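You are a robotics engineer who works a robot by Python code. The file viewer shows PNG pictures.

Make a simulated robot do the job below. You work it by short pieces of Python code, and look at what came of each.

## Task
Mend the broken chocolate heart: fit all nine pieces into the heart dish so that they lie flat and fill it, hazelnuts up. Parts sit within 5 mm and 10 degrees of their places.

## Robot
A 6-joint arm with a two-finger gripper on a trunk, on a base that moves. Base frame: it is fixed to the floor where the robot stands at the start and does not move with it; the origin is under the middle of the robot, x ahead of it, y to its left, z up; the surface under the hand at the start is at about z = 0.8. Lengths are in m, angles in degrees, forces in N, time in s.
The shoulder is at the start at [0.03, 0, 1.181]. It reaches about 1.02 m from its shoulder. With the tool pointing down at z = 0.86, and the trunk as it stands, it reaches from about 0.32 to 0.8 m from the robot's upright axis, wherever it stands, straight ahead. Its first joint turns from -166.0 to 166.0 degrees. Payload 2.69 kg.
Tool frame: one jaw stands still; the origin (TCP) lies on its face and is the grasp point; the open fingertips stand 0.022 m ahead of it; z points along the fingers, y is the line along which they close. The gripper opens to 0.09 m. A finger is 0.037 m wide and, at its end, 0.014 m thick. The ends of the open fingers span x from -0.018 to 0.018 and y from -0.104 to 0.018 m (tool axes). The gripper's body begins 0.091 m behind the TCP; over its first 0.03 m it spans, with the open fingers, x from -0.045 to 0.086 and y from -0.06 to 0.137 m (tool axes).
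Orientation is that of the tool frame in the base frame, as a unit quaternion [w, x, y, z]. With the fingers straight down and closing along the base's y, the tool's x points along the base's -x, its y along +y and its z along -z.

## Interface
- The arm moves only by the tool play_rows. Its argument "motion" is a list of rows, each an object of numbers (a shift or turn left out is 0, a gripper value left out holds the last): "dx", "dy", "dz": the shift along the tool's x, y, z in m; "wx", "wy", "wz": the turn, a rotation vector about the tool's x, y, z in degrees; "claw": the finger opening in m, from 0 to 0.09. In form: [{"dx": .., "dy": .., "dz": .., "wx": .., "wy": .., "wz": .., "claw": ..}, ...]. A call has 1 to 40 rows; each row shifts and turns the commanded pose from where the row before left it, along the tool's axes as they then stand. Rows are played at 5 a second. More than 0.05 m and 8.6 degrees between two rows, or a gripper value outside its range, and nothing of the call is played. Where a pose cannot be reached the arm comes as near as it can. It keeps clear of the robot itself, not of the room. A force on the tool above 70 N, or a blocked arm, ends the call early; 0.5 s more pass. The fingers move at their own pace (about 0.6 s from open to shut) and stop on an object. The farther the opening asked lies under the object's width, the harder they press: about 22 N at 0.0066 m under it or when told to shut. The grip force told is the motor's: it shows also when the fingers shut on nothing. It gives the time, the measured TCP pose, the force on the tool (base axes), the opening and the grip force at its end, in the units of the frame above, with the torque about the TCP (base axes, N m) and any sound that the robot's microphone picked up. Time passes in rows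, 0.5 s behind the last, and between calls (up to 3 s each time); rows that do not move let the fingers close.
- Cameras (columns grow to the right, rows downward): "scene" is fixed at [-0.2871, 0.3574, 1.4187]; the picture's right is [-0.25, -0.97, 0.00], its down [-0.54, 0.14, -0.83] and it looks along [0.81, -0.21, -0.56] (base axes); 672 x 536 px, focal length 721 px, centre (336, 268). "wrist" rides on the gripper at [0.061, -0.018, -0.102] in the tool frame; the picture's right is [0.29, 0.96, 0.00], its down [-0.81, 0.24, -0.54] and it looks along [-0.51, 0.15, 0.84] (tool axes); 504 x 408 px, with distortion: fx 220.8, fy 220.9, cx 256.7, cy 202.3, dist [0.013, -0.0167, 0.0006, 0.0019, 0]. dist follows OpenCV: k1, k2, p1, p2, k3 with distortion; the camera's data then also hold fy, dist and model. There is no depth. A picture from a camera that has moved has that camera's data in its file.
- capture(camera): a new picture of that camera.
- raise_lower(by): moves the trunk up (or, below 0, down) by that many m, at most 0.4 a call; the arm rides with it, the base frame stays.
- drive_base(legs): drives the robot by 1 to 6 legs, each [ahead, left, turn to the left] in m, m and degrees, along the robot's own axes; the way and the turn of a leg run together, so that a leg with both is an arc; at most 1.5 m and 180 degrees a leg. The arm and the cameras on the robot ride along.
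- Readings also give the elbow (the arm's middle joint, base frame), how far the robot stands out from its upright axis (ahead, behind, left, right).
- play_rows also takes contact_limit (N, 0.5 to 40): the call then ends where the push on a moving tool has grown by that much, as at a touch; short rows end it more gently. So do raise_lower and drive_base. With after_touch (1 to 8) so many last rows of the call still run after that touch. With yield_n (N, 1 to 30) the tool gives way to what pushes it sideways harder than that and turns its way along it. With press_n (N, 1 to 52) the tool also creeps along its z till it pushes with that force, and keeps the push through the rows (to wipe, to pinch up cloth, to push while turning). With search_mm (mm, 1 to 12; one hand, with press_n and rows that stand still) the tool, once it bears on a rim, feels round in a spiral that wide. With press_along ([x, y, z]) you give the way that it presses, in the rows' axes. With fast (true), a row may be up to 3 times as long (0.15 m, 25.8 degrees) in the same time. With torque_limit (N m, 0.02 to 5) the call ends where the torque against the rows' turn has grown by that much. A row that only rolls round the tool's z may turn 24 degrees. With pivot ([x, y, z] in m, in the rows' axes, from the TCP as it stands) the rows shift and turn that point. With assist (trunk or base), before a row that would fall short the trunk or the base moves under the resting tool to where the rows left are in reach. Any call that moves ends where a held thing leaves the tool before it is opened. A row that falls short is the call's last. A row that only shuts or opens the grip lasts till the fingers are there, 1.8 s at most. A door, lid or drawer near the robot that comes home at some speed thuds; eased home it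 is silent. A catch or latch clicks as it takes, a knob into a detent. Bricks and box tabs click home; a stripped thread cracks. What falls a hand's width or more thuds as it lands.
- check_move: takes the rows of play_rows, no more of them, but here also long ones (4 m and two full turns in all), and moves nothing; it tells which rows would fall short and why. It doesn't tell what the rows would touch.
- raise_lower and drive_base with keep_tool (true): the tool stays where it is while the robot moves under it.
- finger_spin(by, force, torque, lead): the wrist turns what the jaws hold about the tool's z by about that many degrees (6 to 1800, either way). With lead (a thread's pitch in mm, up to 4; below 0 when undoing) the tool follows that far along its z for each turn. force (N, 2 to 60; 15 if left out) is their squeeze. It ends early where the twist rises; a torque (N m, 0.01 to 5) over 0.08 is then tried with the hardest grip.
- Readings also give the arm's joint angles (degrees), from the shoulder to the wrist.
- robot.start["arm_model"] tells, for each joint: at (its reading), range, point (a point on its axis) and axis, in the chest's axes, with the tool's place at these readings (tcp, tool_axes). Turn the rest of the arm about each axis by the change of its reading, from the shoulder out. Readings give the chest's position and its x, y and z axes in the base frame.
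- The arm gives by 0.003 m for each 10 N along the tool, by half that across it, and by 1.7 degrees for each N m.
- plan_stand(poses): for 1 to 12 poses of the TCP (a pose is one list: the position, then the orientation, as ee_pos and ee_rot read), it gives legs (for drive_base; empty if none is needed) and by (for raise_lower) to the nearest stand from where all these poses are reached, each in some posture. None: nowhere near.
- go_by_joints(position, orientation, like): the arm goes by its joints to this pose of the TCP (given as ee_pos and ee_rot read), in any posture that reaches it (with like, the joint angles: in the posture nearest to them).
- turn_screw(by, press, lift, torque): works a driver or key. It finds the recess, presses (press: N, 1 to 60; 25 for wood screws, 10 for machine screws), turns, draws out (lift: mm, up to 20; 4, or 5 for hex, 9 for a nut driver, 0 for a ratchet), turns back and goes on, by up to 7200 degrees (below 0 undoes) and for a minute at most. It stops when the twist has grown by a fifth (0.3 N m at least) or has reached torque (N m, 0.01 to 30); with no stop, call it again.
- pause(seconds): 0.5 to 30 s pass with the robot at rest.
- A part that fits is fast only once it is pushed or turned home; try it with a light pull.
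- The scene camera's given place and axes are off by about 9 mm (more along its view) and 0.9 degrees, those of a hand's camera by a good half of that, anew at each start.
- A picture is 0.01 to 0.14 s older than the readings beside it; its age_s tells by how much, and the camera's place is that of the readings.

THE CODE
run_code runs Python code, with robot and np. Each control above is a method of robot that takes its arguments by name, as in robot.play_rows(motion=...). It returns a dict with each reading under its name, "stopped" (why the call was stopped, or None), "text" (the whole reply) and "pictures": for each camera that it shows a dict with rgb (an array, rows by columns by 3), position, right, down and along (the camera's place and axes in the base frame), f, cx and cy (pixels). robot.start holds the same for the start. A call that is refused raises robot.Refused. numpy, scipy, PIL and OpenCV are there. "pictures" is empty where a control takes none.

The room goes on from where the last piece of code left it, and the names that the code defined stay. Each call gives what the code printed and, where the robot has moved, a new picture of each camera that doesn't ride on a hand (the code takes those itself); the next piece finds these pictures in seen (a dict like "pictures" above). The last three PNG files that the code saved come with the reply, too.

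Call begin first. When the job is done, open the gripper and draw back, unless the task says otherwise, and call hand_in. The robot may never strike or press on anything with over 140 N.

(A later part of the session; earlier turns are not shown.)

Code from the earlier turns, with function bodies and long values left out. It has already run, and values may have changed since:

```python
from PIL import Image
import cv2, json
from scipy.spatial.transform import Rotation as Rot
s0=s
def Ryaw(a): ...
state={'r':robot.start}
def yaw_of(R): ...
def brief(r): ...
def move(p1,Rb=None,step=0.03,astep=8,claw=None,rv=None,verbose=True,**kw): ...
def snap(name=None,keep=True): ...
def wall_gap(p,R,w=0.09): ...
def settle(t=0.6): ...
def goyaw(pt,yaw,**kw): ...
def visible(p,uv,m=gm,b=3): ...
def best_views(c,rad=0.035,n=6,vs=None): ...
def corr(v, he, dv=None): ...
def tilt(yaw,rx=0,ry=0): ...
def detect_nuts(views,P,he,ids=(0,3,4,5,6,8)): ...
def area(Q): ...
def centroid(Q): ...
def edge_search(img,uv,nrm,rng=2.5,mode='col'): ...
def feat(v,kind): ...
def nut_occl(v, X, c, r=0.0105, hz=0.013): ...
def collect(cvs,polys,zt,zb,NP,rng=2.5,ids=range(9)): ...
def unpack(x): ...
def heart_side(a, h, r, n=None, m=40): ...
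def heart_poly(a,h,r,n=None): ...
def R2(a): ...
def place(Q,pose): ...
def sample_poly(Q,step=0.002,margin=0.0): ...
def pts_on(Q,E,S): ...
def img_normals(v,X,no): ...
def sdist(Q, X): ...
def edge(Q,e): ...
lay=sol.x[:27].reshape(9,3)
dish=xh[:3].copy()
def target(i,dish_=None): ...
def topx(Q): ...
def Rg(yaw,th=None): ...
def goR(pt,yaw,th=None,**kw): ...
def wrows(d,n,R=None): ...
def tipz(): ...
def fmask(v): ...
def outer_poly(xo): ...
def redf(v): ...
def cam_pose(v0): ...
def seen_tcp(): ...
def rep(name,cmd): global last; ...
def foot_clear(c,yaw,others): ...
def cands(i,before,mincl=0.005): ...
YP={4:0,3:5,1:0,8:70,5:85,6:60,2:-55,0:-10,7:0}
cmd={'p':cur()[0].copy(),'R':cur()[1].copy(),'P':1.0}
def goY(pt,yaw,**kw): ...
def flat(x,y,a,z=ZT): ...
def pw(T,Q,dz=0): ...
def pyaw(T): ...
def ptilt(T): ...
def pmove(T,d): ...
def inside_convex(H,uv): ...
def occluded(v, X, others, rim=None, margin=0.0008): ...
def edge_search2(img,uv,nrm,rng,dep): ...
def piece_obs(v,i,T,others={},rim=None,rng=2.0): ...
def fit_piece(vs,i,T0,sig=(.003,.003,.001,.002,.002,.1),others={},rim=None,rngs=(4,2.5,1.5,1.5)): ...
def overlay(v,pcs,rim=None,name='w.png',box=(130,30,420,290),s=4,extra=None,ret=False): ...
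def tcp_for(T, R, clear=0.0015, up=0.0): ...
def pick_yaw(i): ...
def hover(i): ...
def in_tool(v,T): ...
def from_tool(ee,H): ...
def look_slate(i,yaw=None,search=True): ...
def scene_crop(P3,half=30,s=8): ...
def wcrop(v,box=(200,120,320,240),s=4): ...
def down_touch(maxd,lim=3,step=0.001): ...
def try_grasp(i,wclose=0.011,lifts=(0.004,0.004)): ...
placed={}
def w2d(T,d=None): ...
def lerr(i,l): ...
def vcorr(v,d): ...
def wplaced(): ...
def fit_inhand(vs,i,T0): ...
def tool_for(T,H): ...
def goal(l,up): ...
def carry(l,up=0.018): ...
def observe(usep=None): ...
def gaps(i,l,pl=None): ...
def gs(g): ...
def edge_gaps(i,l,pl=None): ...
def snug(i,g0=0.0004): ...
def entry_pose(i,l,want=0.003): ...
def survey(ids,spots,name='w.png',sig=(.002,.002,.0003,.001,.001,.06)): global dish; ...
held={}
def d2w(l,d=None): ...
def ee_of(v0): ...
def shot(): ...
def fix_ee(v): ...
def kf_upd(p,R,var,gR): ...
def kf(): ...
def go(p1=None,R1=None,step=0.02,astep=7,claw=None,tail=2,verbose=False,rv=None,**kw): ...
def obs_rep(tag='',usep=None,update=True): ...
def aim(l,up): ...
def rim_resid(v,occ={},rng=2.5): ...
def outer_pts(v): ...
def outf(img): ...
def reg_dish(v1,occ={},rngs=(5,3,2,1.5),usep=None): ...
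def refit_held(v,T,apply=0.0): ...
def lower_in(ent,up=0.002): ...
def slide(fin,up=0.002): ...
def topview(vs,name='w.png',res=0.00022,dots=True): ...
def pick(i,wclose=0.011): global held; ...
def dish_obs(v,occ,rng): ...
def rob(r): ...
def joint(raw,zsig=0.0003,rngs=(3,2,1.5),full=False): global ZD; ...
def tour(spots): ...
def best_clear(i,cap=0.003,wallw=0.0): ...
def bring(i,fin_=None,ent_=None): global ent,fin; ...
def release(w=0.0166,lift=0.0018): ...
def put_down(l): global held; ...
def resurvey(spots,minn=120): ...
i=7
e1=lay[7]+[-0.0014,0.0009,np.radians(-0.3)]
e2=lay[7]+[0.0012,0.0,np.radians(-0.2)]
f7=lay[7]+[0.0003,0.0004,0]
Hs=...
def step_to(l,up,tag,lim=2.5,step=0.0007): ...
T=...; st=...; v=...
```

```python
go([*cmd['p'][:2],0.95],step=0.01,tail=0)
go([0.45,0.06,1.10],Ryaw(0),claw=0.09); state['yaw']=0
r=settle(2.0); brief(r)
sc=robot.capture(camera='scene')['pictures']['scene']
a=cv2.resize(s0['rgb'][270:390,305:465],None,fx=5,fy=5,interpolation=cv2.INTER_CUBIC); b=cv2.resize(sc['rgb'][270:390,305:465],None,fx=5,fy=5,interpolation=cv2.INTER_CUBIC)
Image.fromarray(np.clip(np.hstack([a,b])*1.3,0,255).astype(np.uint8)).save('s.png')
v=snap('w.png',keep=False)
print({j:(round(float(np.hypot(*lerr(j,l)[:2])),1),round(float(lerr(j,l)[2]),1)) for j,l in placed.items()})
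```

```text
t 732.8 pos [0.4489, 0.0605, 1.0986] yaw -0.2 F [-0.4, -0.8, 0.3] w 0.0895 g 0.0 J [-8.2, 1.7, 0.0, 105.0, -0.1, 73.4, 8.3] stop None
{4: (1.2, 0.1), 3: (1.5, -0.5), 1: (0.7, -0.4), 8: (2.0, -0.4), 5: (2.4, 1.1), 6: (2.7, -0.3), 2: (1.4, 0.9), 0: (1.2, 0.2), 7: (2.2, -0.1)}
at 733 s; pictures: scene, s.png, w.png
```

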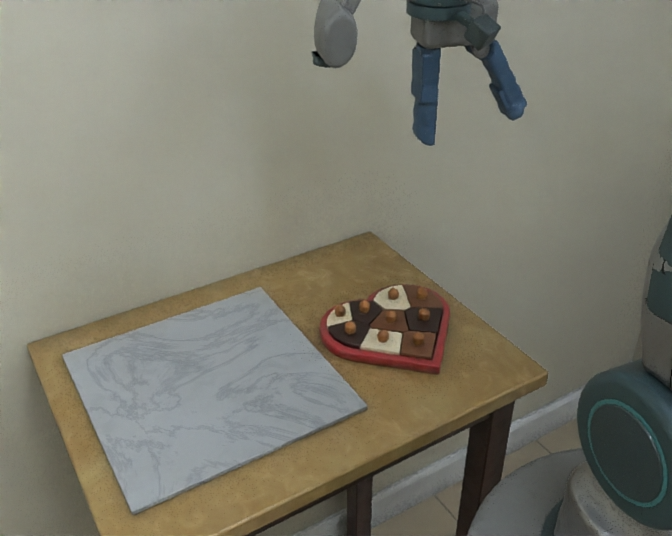

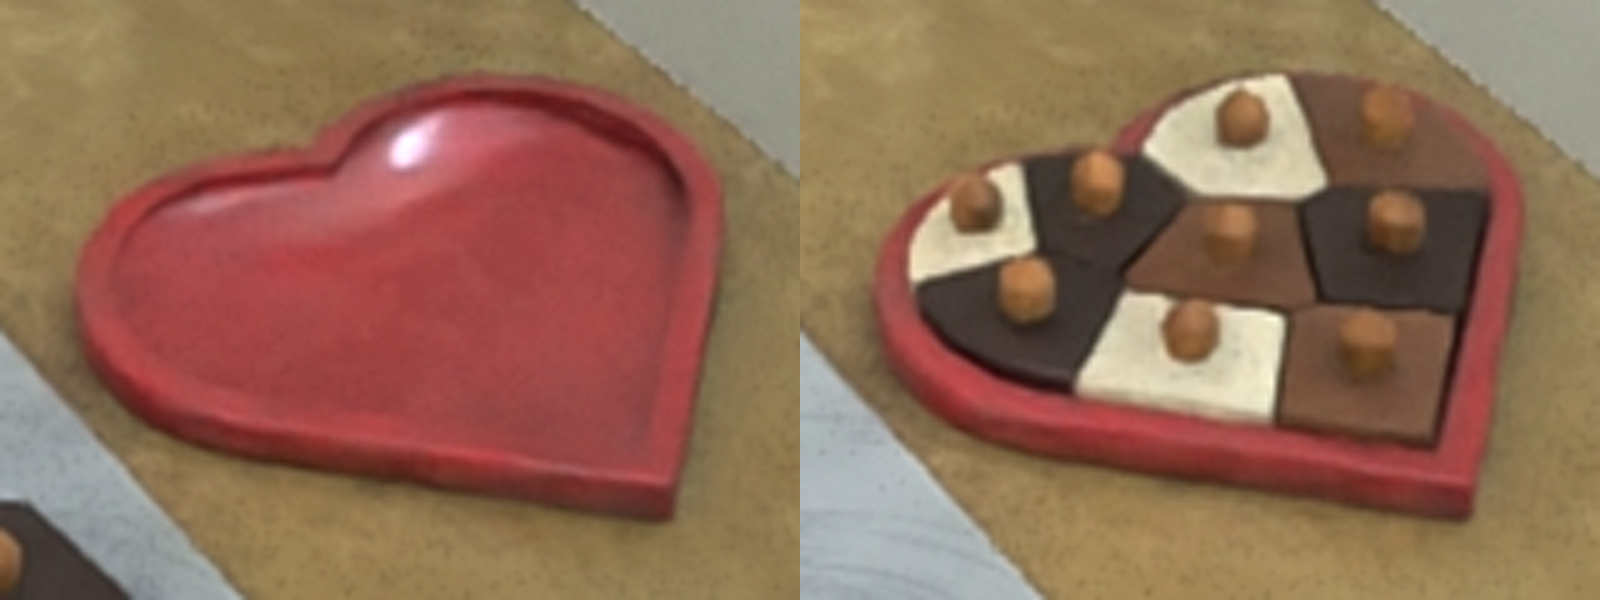

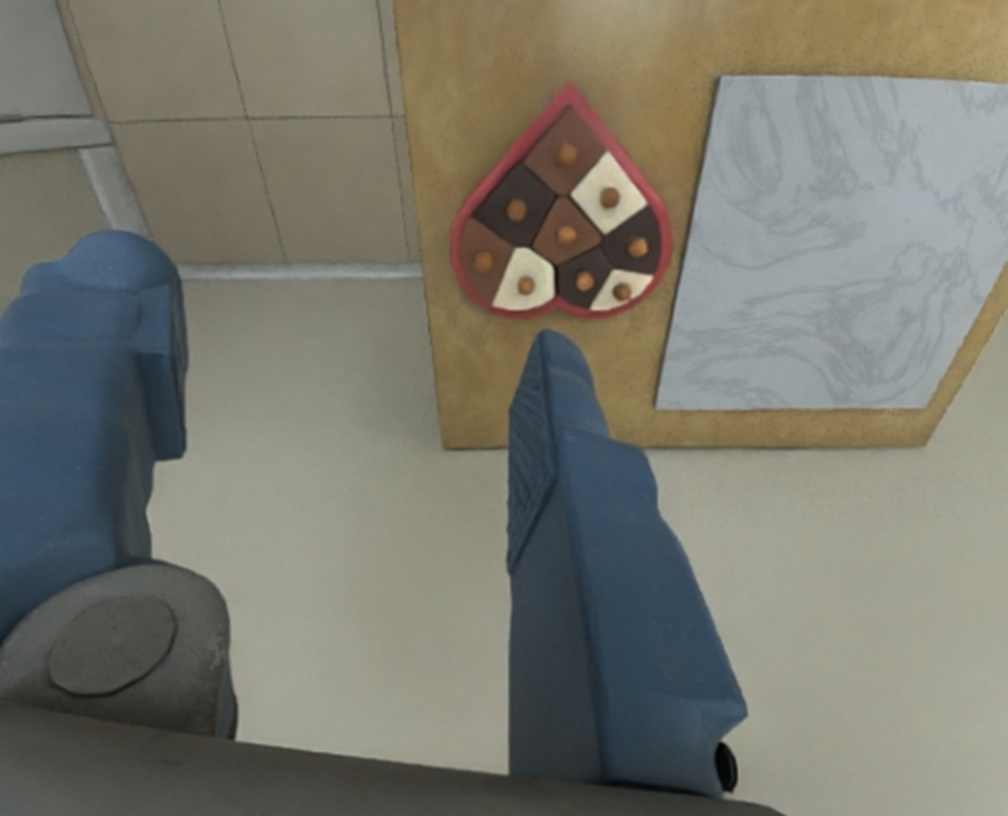

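Request:
hand_in()

```text
Handed in.
```

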